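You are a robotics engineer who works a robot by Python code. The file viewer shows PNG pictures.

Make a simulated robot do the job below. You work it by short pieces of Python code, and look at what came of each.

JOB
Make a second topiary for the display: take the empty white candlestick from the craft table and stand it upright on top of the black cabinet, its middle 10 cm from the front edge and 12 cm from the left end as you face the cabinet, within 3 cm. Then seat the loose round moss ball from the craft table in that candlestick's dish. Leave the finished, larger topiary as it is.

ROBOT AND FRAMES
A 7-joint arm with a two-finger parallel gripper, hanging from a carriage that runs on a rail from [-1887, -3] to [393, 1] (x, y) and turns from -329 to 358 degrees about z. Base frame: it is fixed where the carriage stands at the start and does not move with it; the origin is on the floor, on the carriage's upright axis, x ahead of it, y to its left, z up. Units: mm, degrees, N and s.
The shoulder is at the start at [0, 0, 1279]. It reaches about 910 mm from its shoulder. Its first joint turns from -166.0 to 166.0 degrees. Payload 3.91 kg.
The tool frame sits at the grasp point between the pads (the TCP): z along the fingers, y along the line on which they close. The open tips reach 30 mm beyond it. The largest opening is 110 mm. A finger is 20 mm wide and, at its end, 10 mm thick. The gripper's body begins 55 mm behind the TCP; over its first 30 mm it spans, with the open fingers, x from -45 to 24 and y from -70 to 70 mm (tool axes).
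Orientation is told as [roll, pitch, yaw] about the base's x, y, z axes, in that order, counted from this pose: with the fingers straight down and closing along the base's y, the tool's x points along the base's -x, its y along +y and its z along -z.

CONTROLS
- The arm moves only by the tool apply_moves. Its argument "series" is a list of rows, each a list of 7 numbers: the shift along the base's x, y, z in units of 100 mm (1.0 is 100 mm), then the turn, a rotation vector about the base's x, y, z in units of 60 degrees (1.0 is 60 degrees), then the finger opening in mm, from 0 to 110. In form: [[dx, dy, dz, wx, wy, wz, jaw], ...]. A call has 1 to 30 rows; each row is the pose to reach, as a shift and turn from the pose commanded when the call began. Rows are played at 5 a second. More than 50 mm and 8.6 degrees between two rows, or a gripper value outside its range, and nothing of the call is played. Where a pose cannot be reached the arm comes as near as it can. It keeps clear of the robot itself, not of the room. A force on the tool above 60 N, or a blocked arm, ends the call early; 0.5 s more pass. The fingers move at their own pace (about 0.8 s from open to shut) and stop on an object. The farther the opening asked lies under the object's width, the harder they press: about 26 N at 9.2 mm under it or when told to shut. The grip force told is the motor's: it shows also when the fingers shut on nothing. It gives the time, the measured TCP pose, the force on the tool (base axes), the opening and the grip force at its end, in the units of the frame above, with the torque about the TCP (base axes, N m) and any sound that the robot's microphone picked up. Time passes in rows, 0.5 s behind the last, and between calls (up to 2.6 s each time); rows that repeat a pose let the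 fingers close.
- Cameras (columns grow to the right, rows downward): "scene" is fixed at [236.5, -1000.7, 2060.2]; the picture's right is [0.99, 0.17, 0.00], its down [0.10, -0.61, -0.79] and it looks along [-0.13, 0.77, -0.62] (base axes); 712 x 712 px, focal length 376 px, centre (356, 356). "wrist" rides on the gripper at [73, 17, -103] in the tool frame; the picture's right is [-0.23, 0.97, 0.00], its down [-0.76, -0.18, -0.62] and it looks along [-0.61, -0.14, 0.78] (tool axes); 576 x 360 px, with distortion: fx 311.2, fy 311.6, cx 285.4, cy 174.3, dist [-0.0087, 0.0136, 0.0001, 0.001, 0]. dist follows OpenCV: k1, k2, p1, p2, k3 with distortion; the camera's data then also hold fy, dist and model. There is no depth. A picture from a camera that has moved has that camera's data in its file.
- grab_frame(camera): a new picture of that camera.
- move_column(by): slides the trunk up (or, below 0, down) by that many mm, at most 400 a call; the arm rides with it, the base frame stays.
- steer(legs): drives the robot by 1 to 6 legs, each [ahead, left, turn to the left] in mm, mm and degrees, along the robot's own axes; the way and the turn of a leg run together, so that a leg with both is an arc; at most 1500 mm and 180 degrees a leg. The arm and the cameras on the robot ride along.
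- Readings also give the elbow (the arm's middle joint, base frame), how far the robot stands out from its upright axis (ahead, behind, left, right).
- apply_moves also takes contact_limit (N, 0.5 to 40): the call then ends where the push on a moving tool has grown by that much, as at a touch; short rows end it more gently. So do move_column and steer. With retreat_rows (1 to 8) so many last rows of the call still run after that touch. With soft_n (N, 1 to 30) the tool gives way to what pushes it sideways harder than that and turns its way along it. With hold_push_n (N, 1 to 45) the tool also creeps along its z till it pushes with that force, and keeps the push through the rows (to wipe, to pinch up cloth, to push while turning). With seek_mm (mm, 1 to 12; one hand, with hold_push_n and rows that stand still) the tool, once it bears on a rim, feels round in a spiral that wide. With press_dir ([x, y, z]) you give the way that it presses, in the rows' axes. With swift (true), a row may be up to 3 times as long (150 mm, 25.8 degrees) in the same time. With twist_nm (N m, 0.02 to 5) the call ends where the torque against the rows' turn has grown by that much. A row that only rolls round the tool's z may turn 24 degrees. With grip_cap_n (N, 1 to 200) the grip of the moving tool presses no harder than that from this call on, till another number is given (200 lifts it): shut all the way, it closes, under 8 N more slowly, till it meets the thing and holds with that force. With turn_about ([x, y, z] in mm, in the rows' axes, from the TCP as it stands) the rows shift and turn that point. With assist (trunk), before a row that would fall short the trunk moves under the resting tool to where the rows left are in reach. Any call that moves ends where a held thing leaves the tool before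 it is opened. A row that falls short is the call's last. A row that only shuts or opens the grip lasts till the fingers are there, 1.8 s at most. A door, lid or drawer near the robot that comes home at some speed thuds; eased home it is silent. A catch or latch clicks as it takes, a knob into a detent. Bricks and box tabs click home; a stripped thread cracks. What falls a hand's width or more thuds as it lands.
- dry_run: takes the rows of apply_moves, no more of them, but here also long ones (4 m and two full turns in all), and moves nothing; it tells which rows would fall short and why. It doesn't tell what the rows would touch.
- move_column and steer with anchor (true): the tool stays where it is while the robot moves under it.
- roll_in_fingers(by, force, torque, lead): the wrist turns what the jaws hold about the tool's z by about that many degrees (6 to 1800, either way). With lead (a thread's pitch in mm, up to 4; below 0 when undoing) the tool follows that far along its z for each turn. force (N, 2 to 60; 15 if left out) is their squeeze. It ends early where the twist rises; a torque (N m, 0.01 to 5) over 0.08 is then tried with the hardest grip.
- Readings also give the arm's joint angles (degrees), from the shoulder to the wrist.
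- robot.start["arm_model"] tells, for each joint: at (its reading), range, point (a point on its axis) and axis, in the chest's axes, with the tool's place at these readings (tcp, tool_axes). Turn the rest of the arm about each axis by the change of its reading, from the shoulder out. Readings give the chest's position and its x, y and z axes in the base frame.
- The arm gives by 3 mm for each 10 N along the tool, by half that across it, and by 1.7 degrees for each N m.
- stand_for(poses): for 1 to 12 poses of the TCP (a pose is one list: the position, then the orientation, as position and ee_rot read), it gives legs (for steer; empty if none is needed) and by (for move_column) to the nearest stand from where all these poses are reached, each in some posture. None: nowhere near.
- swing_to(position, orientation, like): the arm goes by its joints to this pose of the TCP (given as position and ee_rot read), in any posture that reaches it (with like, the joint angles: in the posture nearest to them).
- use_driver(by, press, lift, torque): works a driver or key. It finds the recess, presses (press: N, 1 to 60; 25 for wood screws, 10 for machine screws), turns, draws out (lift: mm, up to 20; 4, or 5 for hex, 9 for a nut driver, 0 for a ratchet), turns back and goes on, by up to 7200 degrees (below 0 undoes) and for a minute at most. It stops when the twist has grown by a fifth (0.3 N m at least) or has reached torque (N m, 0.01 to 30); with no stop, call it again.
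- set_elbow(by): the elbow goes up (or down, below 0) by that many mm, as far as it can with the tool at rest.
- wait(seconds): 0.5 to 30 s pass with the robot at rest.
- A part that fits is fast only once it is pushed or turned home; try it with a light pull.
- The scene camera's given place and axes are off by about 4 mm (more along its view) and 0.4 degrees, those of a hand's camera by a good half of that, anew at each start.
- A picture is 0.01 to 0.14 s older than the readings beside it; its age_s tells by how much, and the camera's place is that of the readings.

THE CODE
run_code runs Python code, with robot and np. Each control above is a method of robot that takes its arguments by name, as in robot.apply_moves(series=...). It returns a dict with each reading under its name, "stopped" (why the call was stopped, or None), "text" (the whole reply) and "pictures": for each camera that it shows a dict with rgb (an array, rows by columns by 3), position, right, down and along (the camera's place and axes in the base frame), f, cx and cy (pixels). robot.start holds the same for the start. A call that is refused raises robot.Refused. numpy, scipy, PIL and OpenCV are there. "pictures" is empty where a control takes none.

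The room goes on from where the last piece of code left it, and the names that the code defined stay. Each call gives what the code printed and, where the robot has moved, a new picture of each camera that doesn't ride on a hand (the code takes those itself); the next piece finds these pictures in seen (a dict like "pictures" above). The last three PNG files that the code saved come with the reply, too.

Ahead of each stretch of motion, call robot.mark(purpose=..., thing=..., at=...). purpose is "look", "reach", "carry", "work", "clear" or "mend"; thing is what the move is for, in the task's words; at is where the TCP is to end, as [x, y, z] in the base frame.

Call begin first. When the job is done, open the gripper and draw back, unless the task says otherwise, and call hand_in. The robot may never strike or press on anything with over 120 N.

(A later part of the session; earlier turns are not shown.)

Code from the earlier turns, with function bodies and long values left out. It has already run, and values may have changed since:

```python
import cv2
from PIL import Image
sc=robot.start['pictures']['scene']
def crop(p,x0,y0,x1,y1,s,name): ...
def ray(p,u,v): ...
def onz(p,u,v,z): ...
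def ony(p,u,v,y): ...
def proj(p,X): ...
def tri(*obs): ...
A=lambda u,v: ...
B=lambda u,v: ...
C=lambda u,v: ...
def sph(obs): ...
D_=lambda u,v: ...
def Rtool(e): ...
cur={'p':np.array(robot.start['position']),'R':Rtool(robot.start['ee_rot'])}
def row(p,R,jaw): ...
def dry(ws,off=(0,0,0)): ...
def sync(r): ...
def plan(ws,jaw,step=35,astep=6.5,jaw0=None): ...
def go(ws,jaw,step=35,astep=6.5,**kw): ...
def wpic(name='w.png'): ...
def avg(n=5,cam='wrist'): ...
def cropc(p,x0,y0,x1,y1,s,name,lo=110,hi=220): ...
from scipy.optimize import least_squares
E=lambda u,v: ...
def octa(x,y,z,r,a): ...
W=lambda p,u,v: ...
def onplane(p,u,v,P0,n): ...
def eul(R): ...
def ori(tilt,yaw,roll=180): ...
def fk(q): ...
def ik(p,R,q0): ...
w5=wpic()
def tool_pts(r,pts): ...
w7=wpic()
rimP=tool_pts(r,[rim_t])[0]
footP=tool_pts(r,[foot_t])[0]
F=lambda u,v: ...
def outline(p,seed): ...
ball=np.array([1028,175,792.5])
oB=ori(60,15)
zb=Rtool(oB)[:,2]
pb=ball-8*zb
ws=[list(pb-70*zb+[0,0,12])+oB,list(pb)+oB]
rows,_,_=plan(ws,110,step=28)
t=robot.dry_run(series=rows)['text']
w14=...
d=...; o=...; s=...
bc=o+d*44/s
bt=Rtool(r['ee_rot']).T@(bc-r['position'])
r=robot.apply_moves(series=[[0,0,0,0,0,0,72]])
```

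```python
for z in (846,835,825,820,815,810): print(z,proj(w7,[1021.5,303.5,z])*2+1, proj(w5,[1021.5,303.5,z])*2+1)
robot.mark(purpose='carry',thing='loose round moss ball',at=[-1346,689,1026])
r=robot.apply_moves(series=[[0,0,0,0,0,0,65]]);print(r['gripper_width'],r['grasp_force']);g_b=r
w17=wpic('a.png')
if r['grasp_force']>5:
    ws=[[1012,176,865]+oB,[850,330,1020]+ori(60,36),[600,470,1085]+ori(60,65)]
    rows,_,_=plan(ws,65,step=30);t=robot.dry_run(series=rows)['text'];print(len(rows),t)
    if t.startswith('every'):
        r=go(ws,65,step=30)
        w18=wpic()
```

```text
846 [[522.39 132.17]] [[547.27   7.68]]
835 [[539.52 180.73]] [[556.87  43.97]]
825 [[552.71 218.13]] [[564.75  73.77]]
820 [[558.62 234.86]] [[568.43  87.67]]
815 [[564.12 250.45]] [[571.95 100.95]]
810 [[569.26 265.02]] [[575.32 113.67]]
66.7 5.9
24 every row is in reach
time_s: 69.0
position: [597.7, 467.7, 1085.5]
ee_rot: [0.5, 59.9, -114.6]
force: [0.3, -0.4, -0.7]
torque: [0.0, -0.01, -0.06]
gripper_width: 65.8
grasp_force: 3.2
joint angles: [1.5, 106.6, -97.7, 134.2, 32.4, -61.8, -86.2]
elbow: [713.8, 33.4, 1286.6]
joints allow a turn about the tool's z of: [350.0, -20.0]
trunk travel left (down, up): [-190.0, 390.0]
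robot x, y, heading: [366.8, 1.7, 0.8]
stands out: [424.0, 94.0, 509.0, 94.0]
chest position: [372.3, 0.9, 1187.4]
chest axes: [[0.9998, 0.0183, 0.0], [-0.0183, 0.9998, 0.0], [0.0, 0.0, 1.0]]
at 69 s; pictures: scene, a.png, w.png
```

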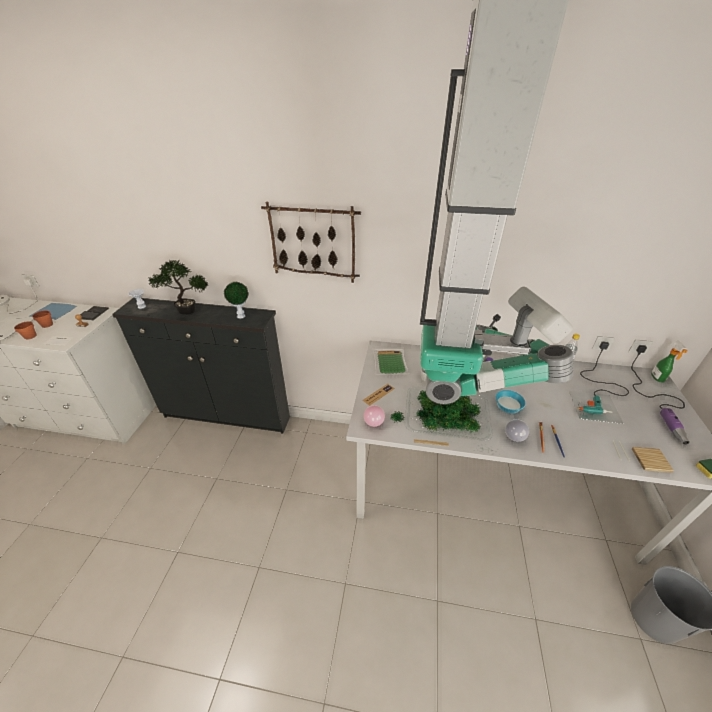

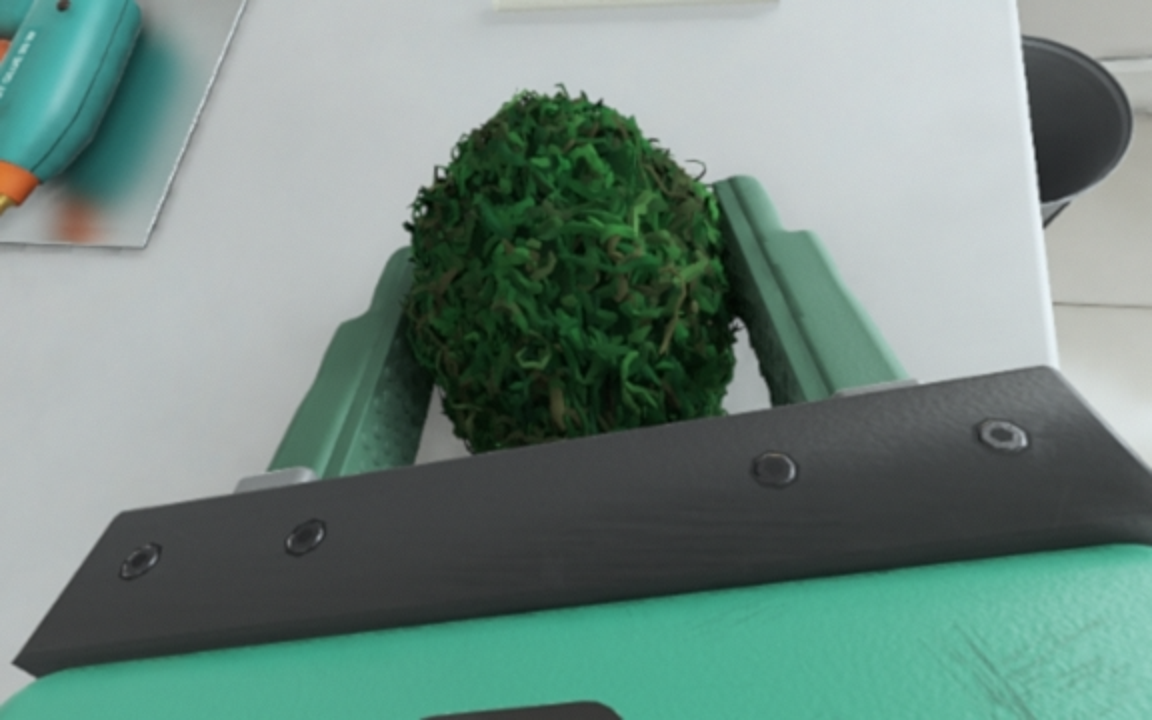

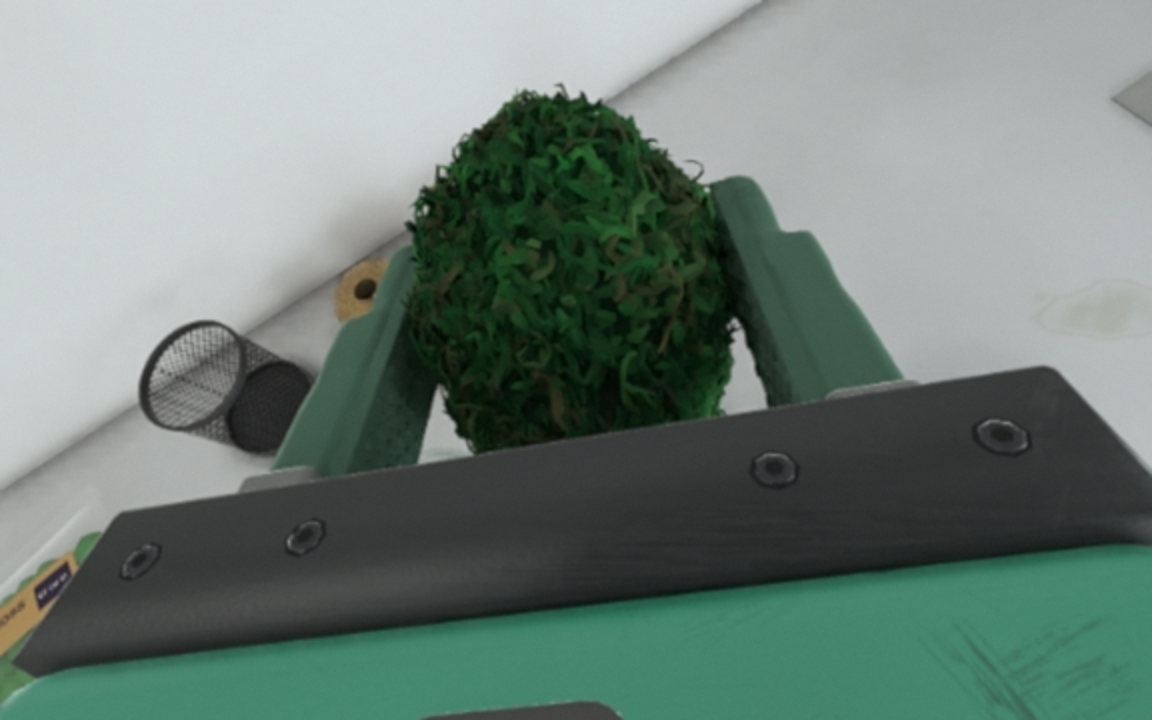

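```python
r=robot.apply_moves(series=[[0,0,0,0,0,0,60]]);print(r['gripper_width'],r['grasp_force'])
r=robot.steer(legs=[[-935,15,0],[-935,15,0]]);print(r['text']);sync(r)
w19=wpic()
def overlay(p,pts,name='w.png'):
    im=cv2.resize(p['rgb'],None,fx=2,fy=2,interpolation=cv2.INTER_CUBIC)
    for u,v in proj(p,pts): cv2.circle(im,(int(u*2+1),int(v*2+1)),2,(255,0,0),-1)
    Image.fromarray(im).save(name)
overlay(w19,np.r_[octa(*rimP,43.5,78+22.5),octa(*footP,23,78+22.5),[[-1465.7,794.9,899.5],[-1465,597.5,899.5]]])
```

```text
62.3 6.8
time_s: 79.0
position: [-1251.5, 464.0, 1085.6]
ee_rot: [0.5, 59.9, -114.5]
force: [0.5, 0.5, -0.8]
torque: [0.02, 0.01, -0.02]
gripper_width: 61.6
grasp_force: 4.5
joint angles: [1.6, 106.6, -97.7, 134.1, 32.4, -61.7, -86.2]
elbow: [-1132.1, 34.5, 1286.9]
trunk travel left (down, up): [-190.0, 390.0]
robot x, y, heading: [-1478.1, -0.7, 1.2]
stands out: [424.0, 94.0, 508.0, 94.0]
chest position: [-1478.0, -2.8, 1187.3]
chest axes: [[0.9998, 0.0198, 0.0001], [-0.0198, 0.9998, -0.0001], [-0.0001, 0.0001, 1.0]]
at 79 s; pictures: scene, w.png
```

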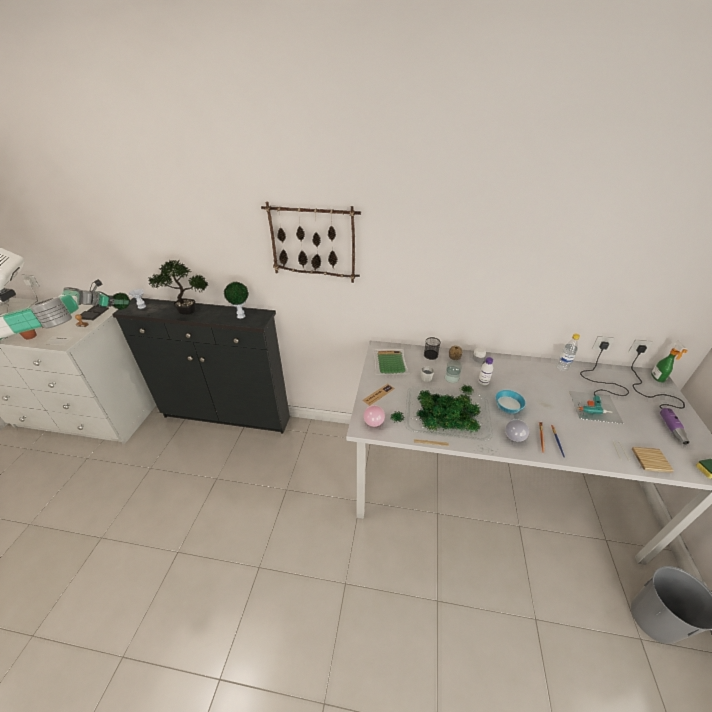

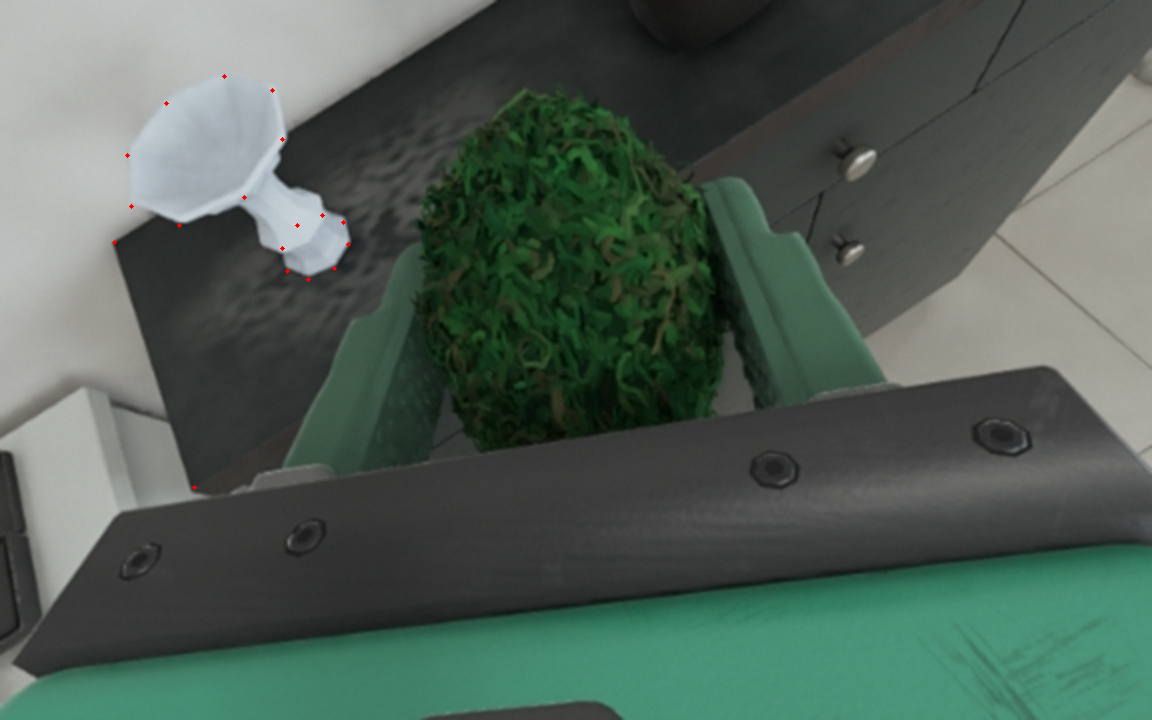

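```python
oS=ori(70,78);zs=Rtool(oS)[:,2];seat=rimP+[0.7,1,25];pS=seat-5*zs;print(pS)
robot.mark(purpose='carry',thing='loose round moss ball',at=[float(v) for v in pS])
ws=[[-1330,640,1076]+ori(68,76),list(pS+[0,0,24])+oS]
rows,_,_=plan(ws,60,step=28);t=robot.dry_run(series=rows)['text'];print(len(rows),t)
if t.startswith('every'):
    r=go(ws,60,step=28)
    w20=wpic();overlay(w20,octa(*rimP,43.5,78+22.5))
    s6=avg(4,'scene');crop(s6,100,255,180,325,12,'a.png')
    print((proj(s6,np.r_[tool_pts(r,[[0,0,5]]),[rimP,footP]])-[100,255]+.5)*12)
```

```text
[-1345.02   692.4   1021.66]
12 every row is in reach
time_s: 81.8
position: [-1345.8, 693.2, 1046.3]
ee_rot: [0.2, 69.7, -101.8]
force: [-0.1, -0.6, 0.1]
torque: [0.01, 0.01, 0.04]
gripper_width: 61.5
grasp_force: 4.4
joint angles: [-32.3, 93.7, -104.0, 96.8, 16.6, -49.4, -88.3]
elbow: [-1202.9, 225.8, 1199.9]
joints allow a turn about the tool's z of: [360.0, -60.0]
trunk travel left (down, up): [-190.0, 390.0]
robot x, y, heading: [-1478.3, -0.7, 1.2]
stands out: [358.0, 98.0, 733.0, 98.0]
chest position: [-1478.3, -1.7, 1186.8]
chest axes: [[0.9998, 0.0199, 0.0], [-0.0199, 0.9998, -0.0001], [0.0, 0.0001, 1.0]]
[[397.35 376.55]
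 [432.93 470.89]
 [502.8  642.26]]
at 82 s; pictures: scene, w.png, a.png
```

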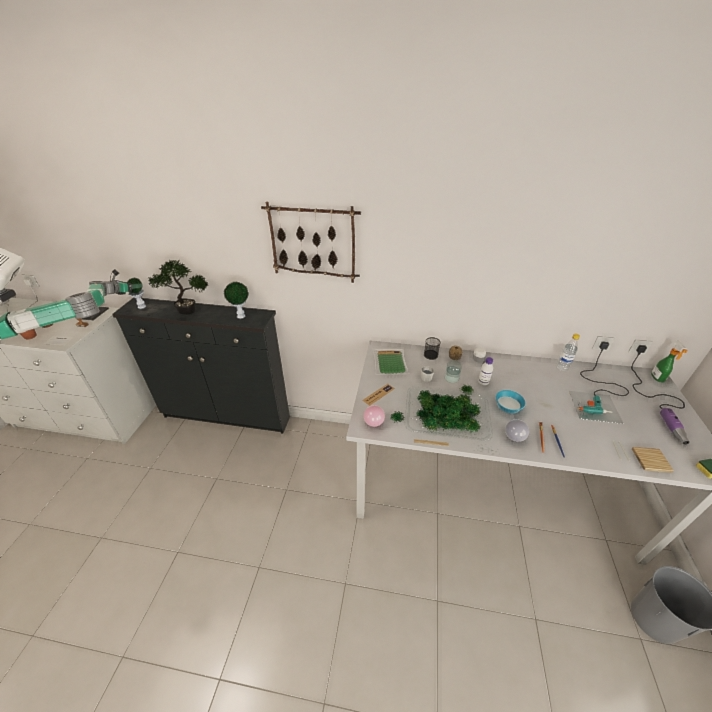

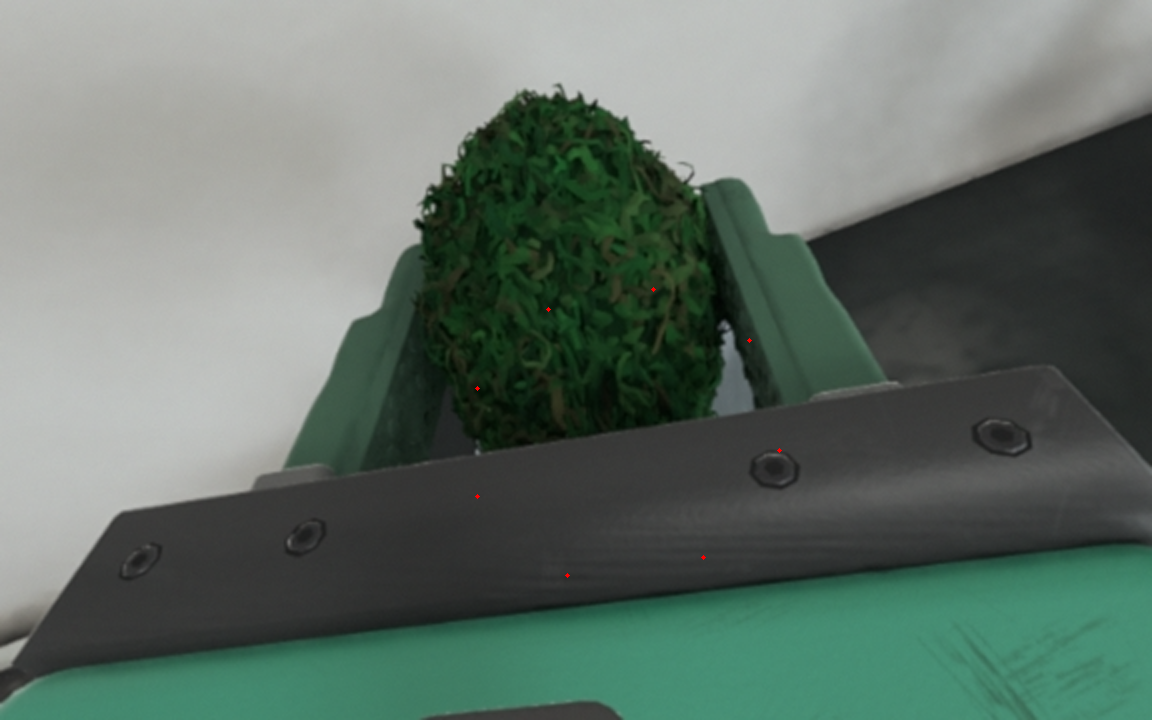

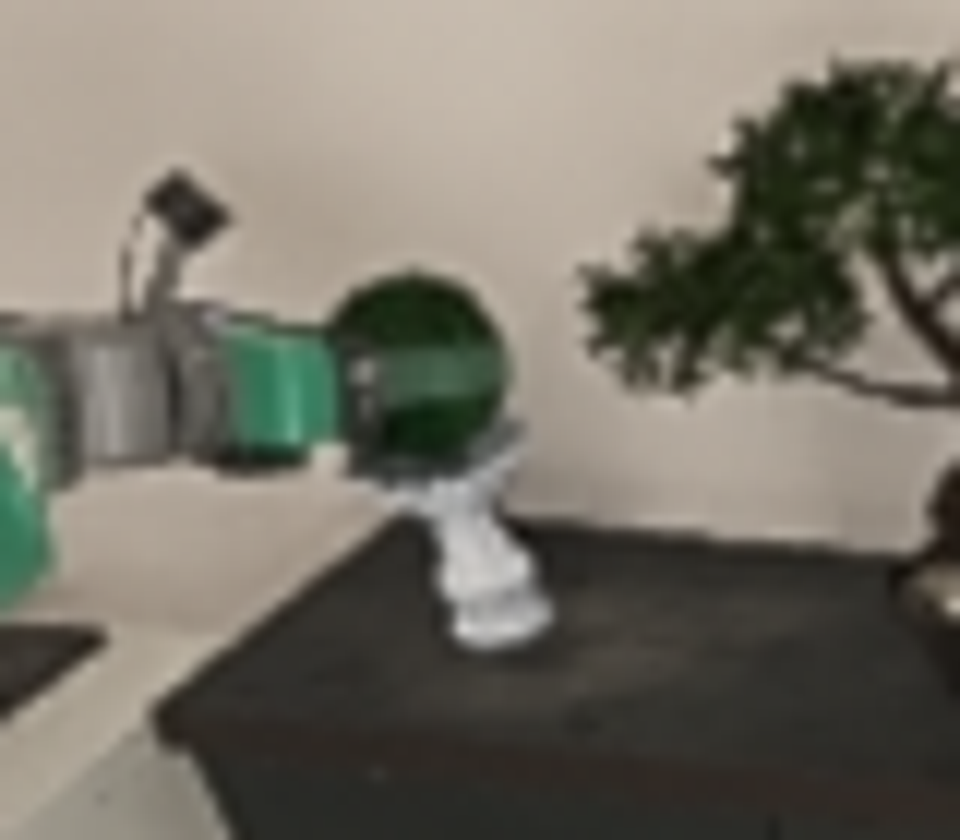

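```python
dz=[4,8.5,12.5,15.5]+list(np.arange(17.5,26.1,1.4))
r=robot.apply_moves(series=[[0,-0.025*min(1,d/12),-d/100,0,0,0,60] for d in dz],contact_limit=1.8);print(r['text']);sync(r)
w21=wpic();overlay(w21,octa(*rimP,43.5,78+22.5))
s7=avg(4,'scene');crop(s7,100,255,180,325,12,'a.png')
```

```text
time_s: 84.4
position: [-1346.9, 690.9, 1019.0]
ee_rot: [0.1, 69.9, -101.9]
force: [-0.6, -0.6, 0.4]
torque: [0.02, 0.02, -0.01]
gripper_width: 61.5
grasp_force: 4.9
joint angles: [-32.3, 90.6, -105.2, 96.3, 12.7, -49.5, -87.1]
elbow: [-1201.4, 225.0, 1181.4]
joints allow a turn about the tool's z of: [360.0, -80.0]
trunk travel left (down, up): [-190.0, 390.0]
robot x, y, heading: [-1478.3, -0.7, 1.2]
stands out: [358.0, 98.0, 731.0, 98.0]
chest position: [-1478.3, -1.7, 1186.8]
chest axes: [[0.9998, 0.0199, 0.0], [-0.0199, 0.9998, 0.0], [0.0, 0.0, 1.0]]
at 84 s; pictures: scene, w.png, a.png
```

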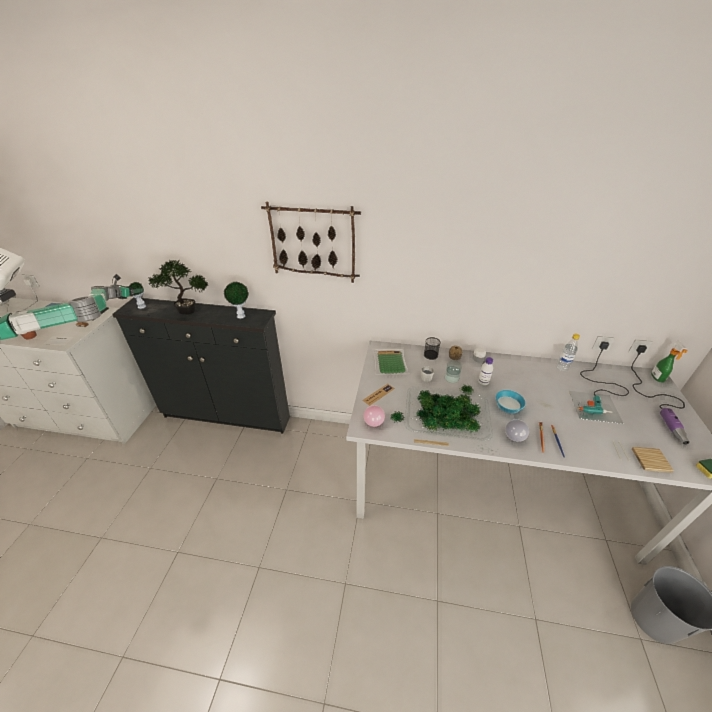

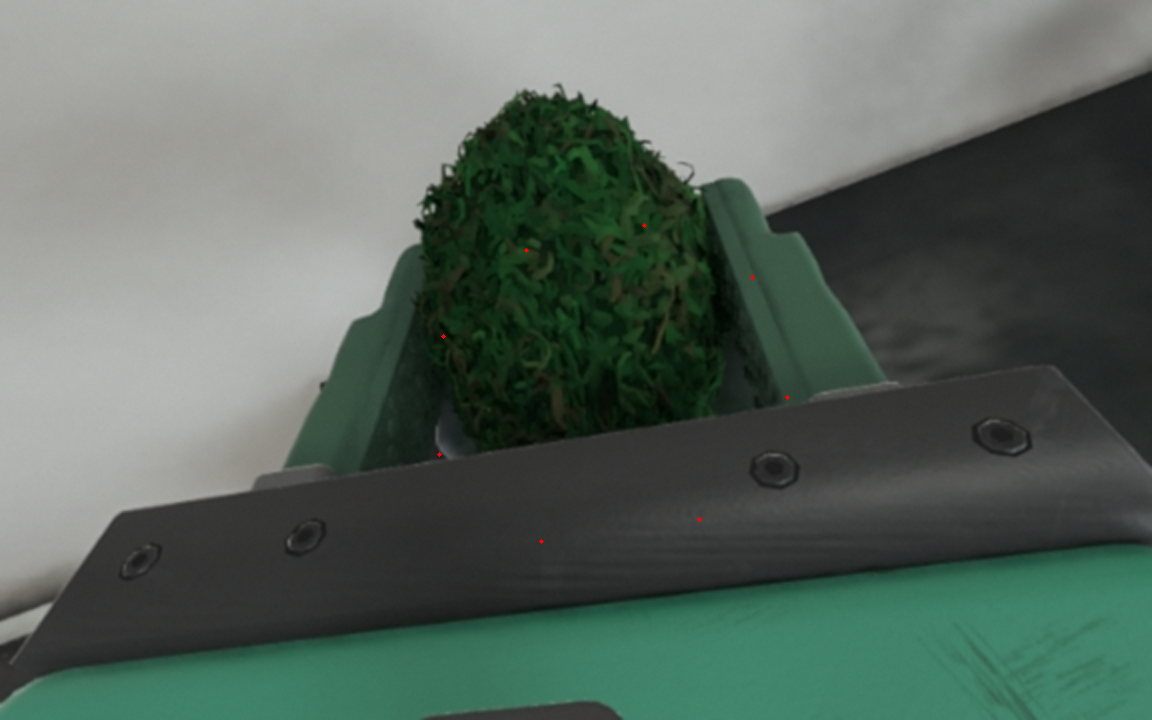

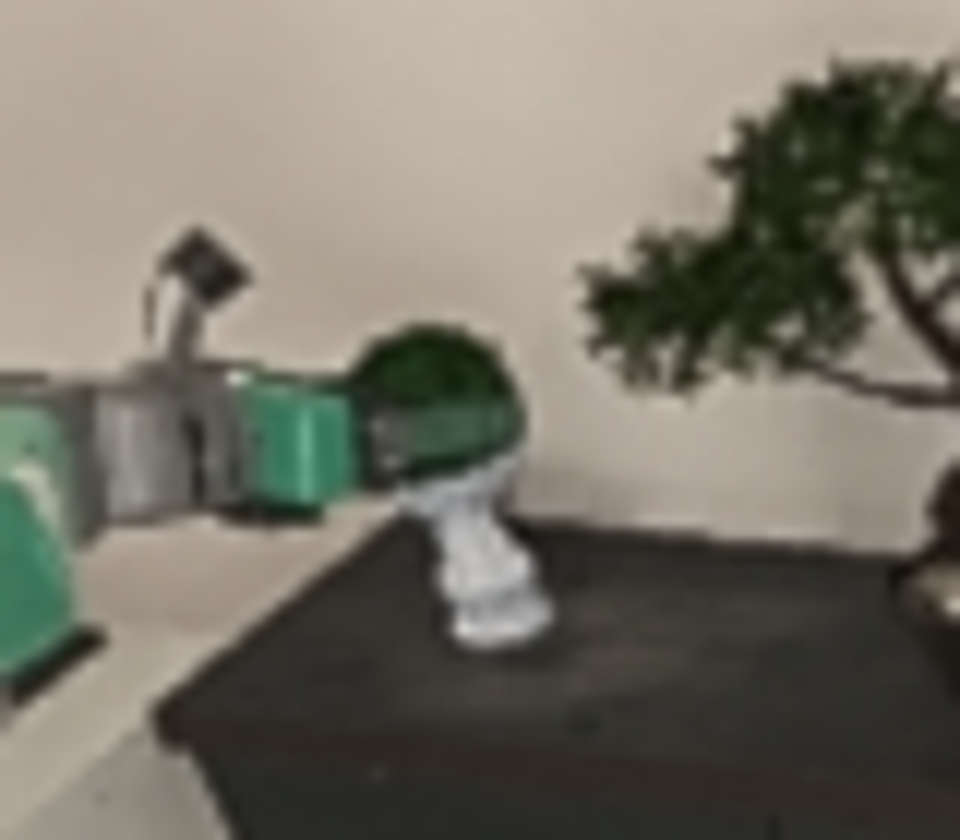

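```python
robot.mark(purpose='clear',thing='loose round moss ball',at=[-1378,545,1085])
r=robot.apply_moves(series=[[0,0,0,0,0,0,j] for j in (68,75,82,89,97,106)]);print(r['text'])
w22=wpic();overlay(w22,octa(*rimP,43.5,78+22.5))
s8=avg(4,'scene');crop(s8,100,255,180,325,12,'a.png')
```

```text
time_s: 87.2
position: [-1346.6, 690.1, 1019.9]
ee_rot: [0.3, 70.0, -101.7]
force: [-0.5, 0.0, 0.7]
mean force: [0.13, -0.14, 0.18]
torque: [-0.01, -0.03, 0.0]
gripper_width: 105.4
grasp_force: 0.0
joint angles: [-32.3, 90.6, -105.1, 96.4, 12.7, -49.6, -87.1]
elbow: [-1200.6, 224.2, 1180.2]
joints allow a turn about the tool's z of: [360.0, -80.0]
trunk travel left (down, up): [-190.0, 390.0]
robot x, y, heading: [-1478.3, -0.7, 1.2]
stands out: [358.0, 98.0, 735.0, 98.0]
chest position: [-1478.3, -1.7, 1186.8]
chest axes: [[0.9998, 0.0199, 0.0], [-0.0199, 0.9998, 0.0], [0.0, 0.0, 1.0]]
at 87 s; pictures: scene, w.png, a.png
```

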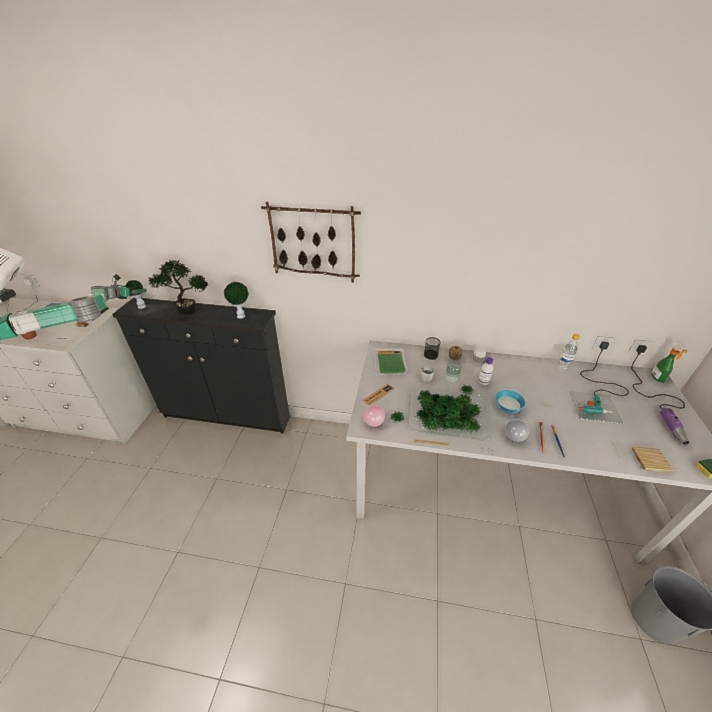

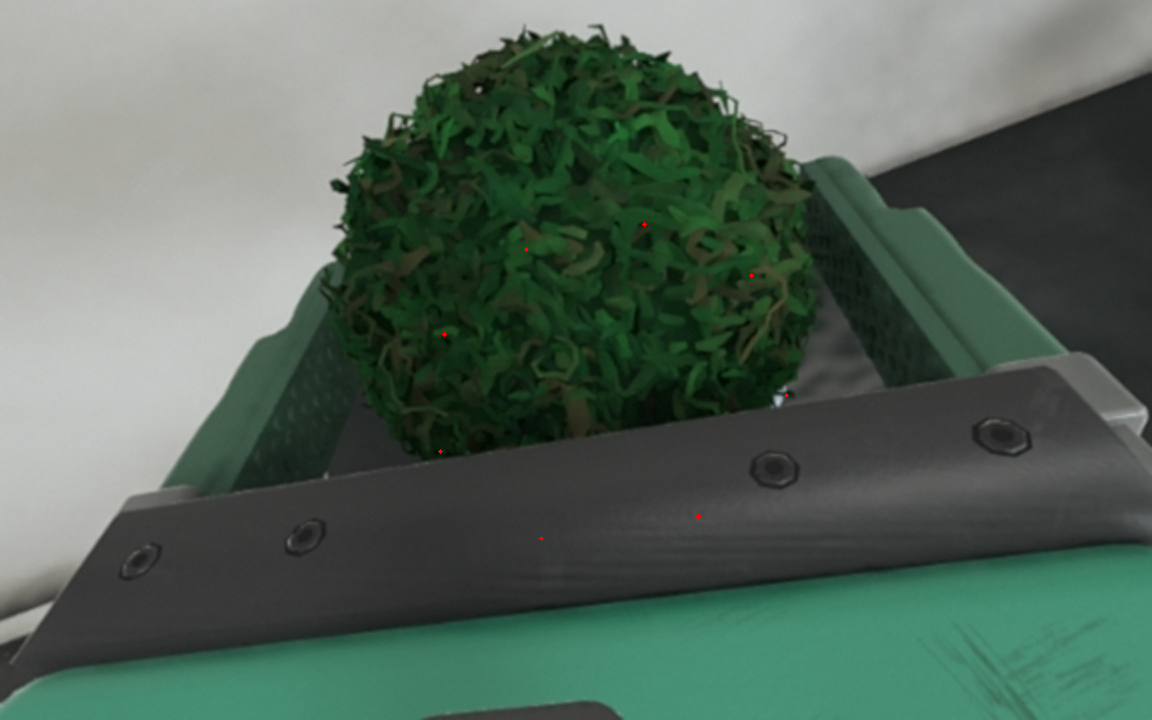

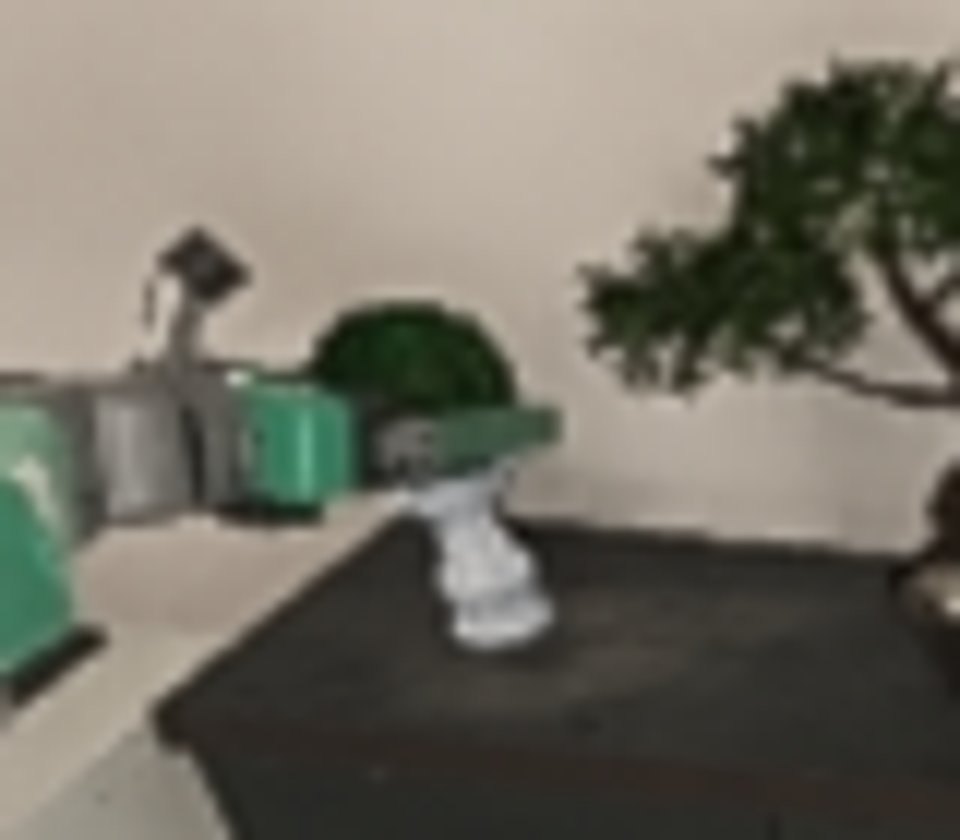

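```python
p1=cur['p']-170*zs
robot.mark(purpose='clear',thing='loose round moss ball',at=[float(v) for v in p1])
r=go([list(p1)+oS],110,step=24)
w23=wpic();overlay(w23,np.r_[octa(*rimP,43.5,78+22.5),octa(*footP,23,78+22.5)])
s9=avg(4,'scene');crop(s9,100,250,290,340,6,'a.png')
Image.fromarray(np.vstack([sc['rgb'][325:490,335:712],s9['rgb'][325:490,335:712]])).resize((377*3,330*3),Image.BICUBIC).save('b.png')
```

```text
time_s: 89.6
position: [-1377.6, 534.4, 1078.1]
ee_rot: [0.3, 70.0, -101.7]
force: [0.5, 0.9, 0.7]
torque: [0.0, -0.02, 0.02]
gripper_width: 110.0
grasp_force: 0.0
joint angles: [-16.4, 97.6, -100.8, 131.5, 15.2, -67.4, -83.8]
elbow: [-1150.9, 140.6, 1228.2]
joints allow a turn about the tool's z of: [350.0, -40.0]
trunk travel left (down, up): [-190.0, 390.0]
robot x, y, heading: [-1478.3, -0.7, 1.2]
stands out: [405.0, 94.0, 580.0, 94.0]
chest position: [-1478.1, -1.3, 1188.0]
chest axes: [[0.9998, 0.0199, 0.0], [-0.0199, 0.9998, 0.0], [0.0, 0.0, 1.0]]
at 90 s; pictures: scene, w.png, a.png, b.png
```

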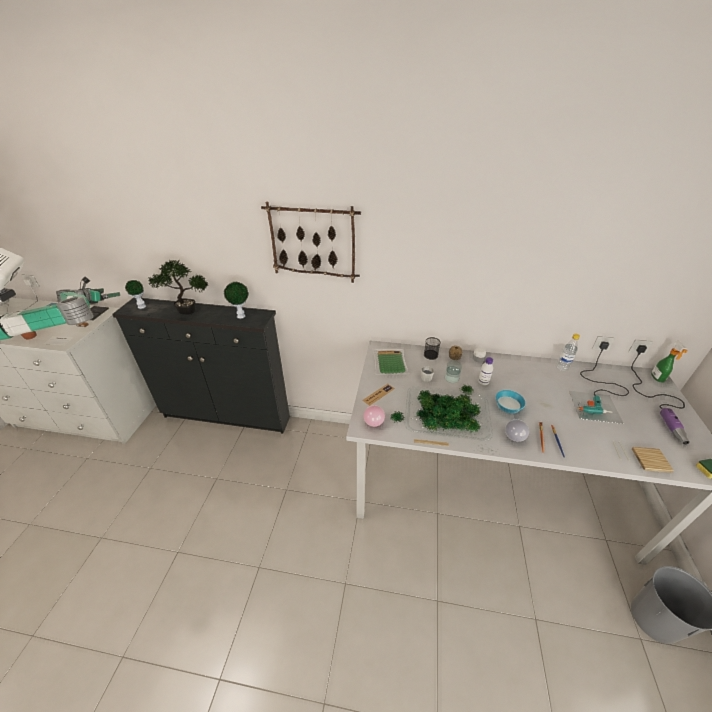

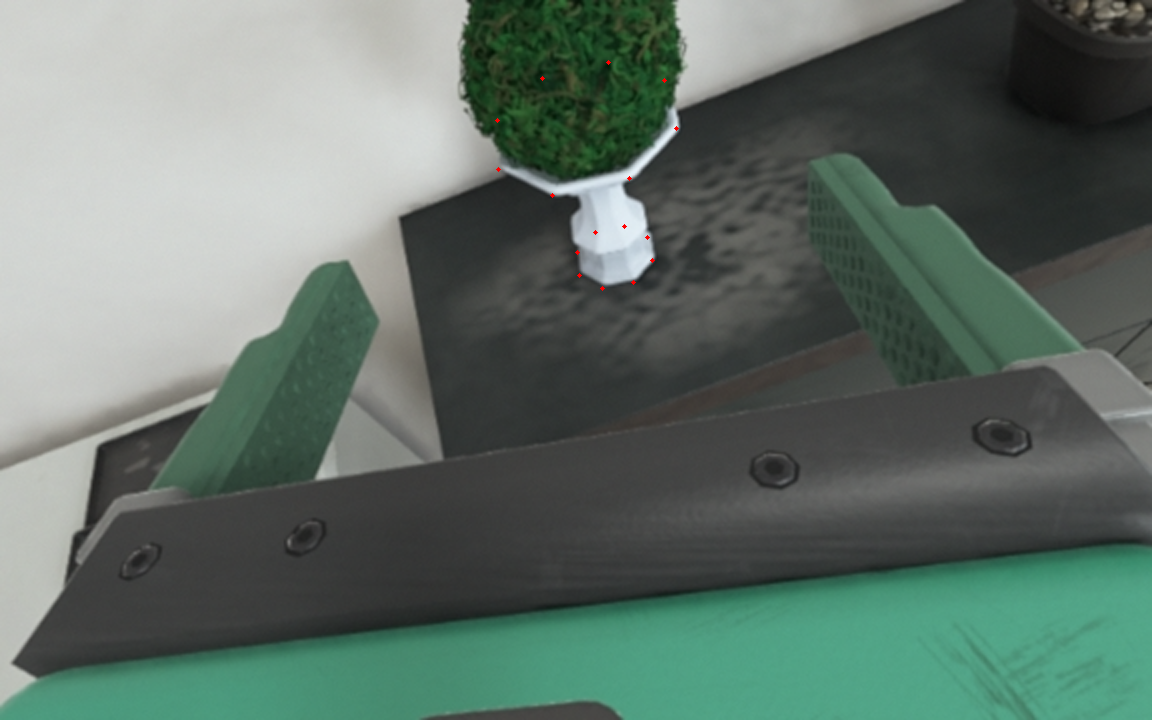

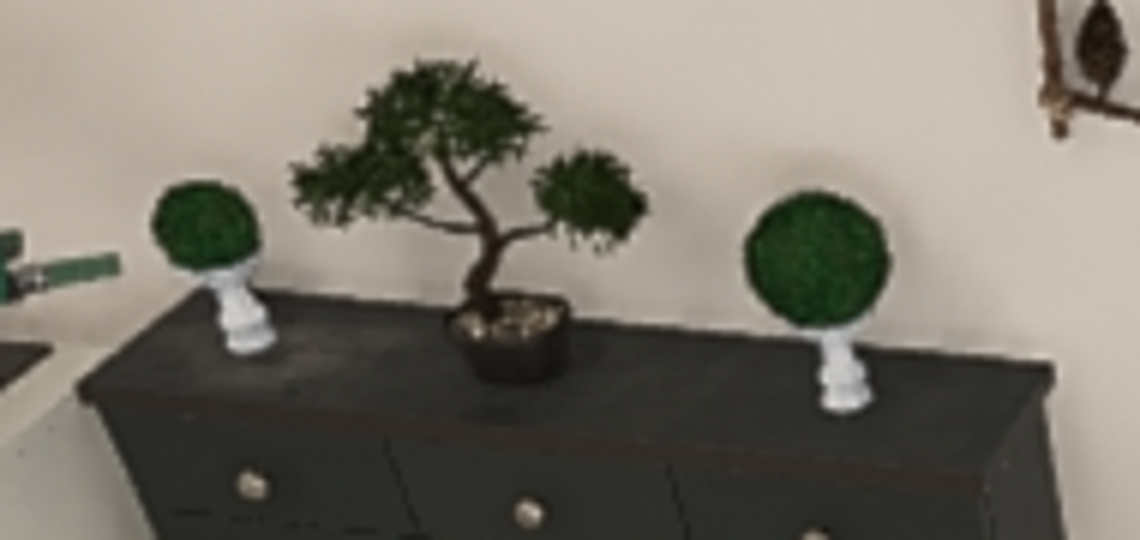

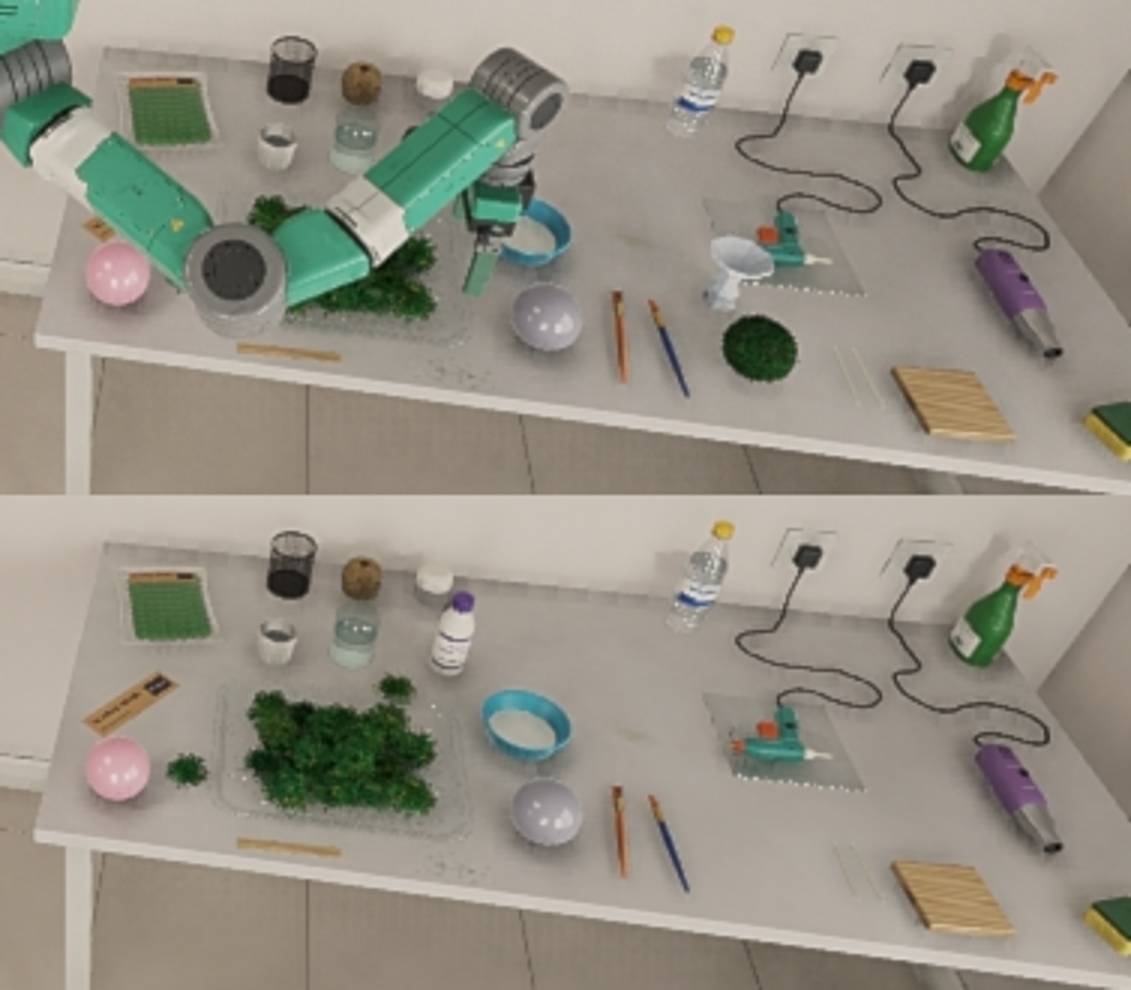

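```python
print([onz(*W(w23,*q),899.5)[:2] for q in [(399,217),(442,458),(700,387),(860,331),(1100,243)]])
uvf=np.array([W(w23,*q)[1:] for q in [(581,273),(603,286),(634,281),(654,259)]])
s=least_squares(lambda q:(proj(w23,octa(q[0],q[1],899.5,23,q[2]))[:4]-uvf).ravel(),[-1345,697,190]);print(s.x,s.fun.std())
o,d,sn=sph([W(w23,*q) for q in [(468,5),(462,60),(470,110),(505,155),(560,178),(620,168),(662,125),(682,60),(675,5)]])
print(o+d*44/sn,rimP)
```

```text
[array([-1466.89,   793.86]), array([-1467.97,   611.11]), array([-1332.37,   598.37]), array([-1249.49,   596.88]), array([-1127.59,   596.89])]
[-1343.98   696.99   189.23] 0.19329074676496005
[-1344.4    687.89  1030.51] [-1344.74   695.99   994.95]
at 90 s; pictures: none, as the robot has not moved
```

Request:
hand_in()

```text
Handed in.
```

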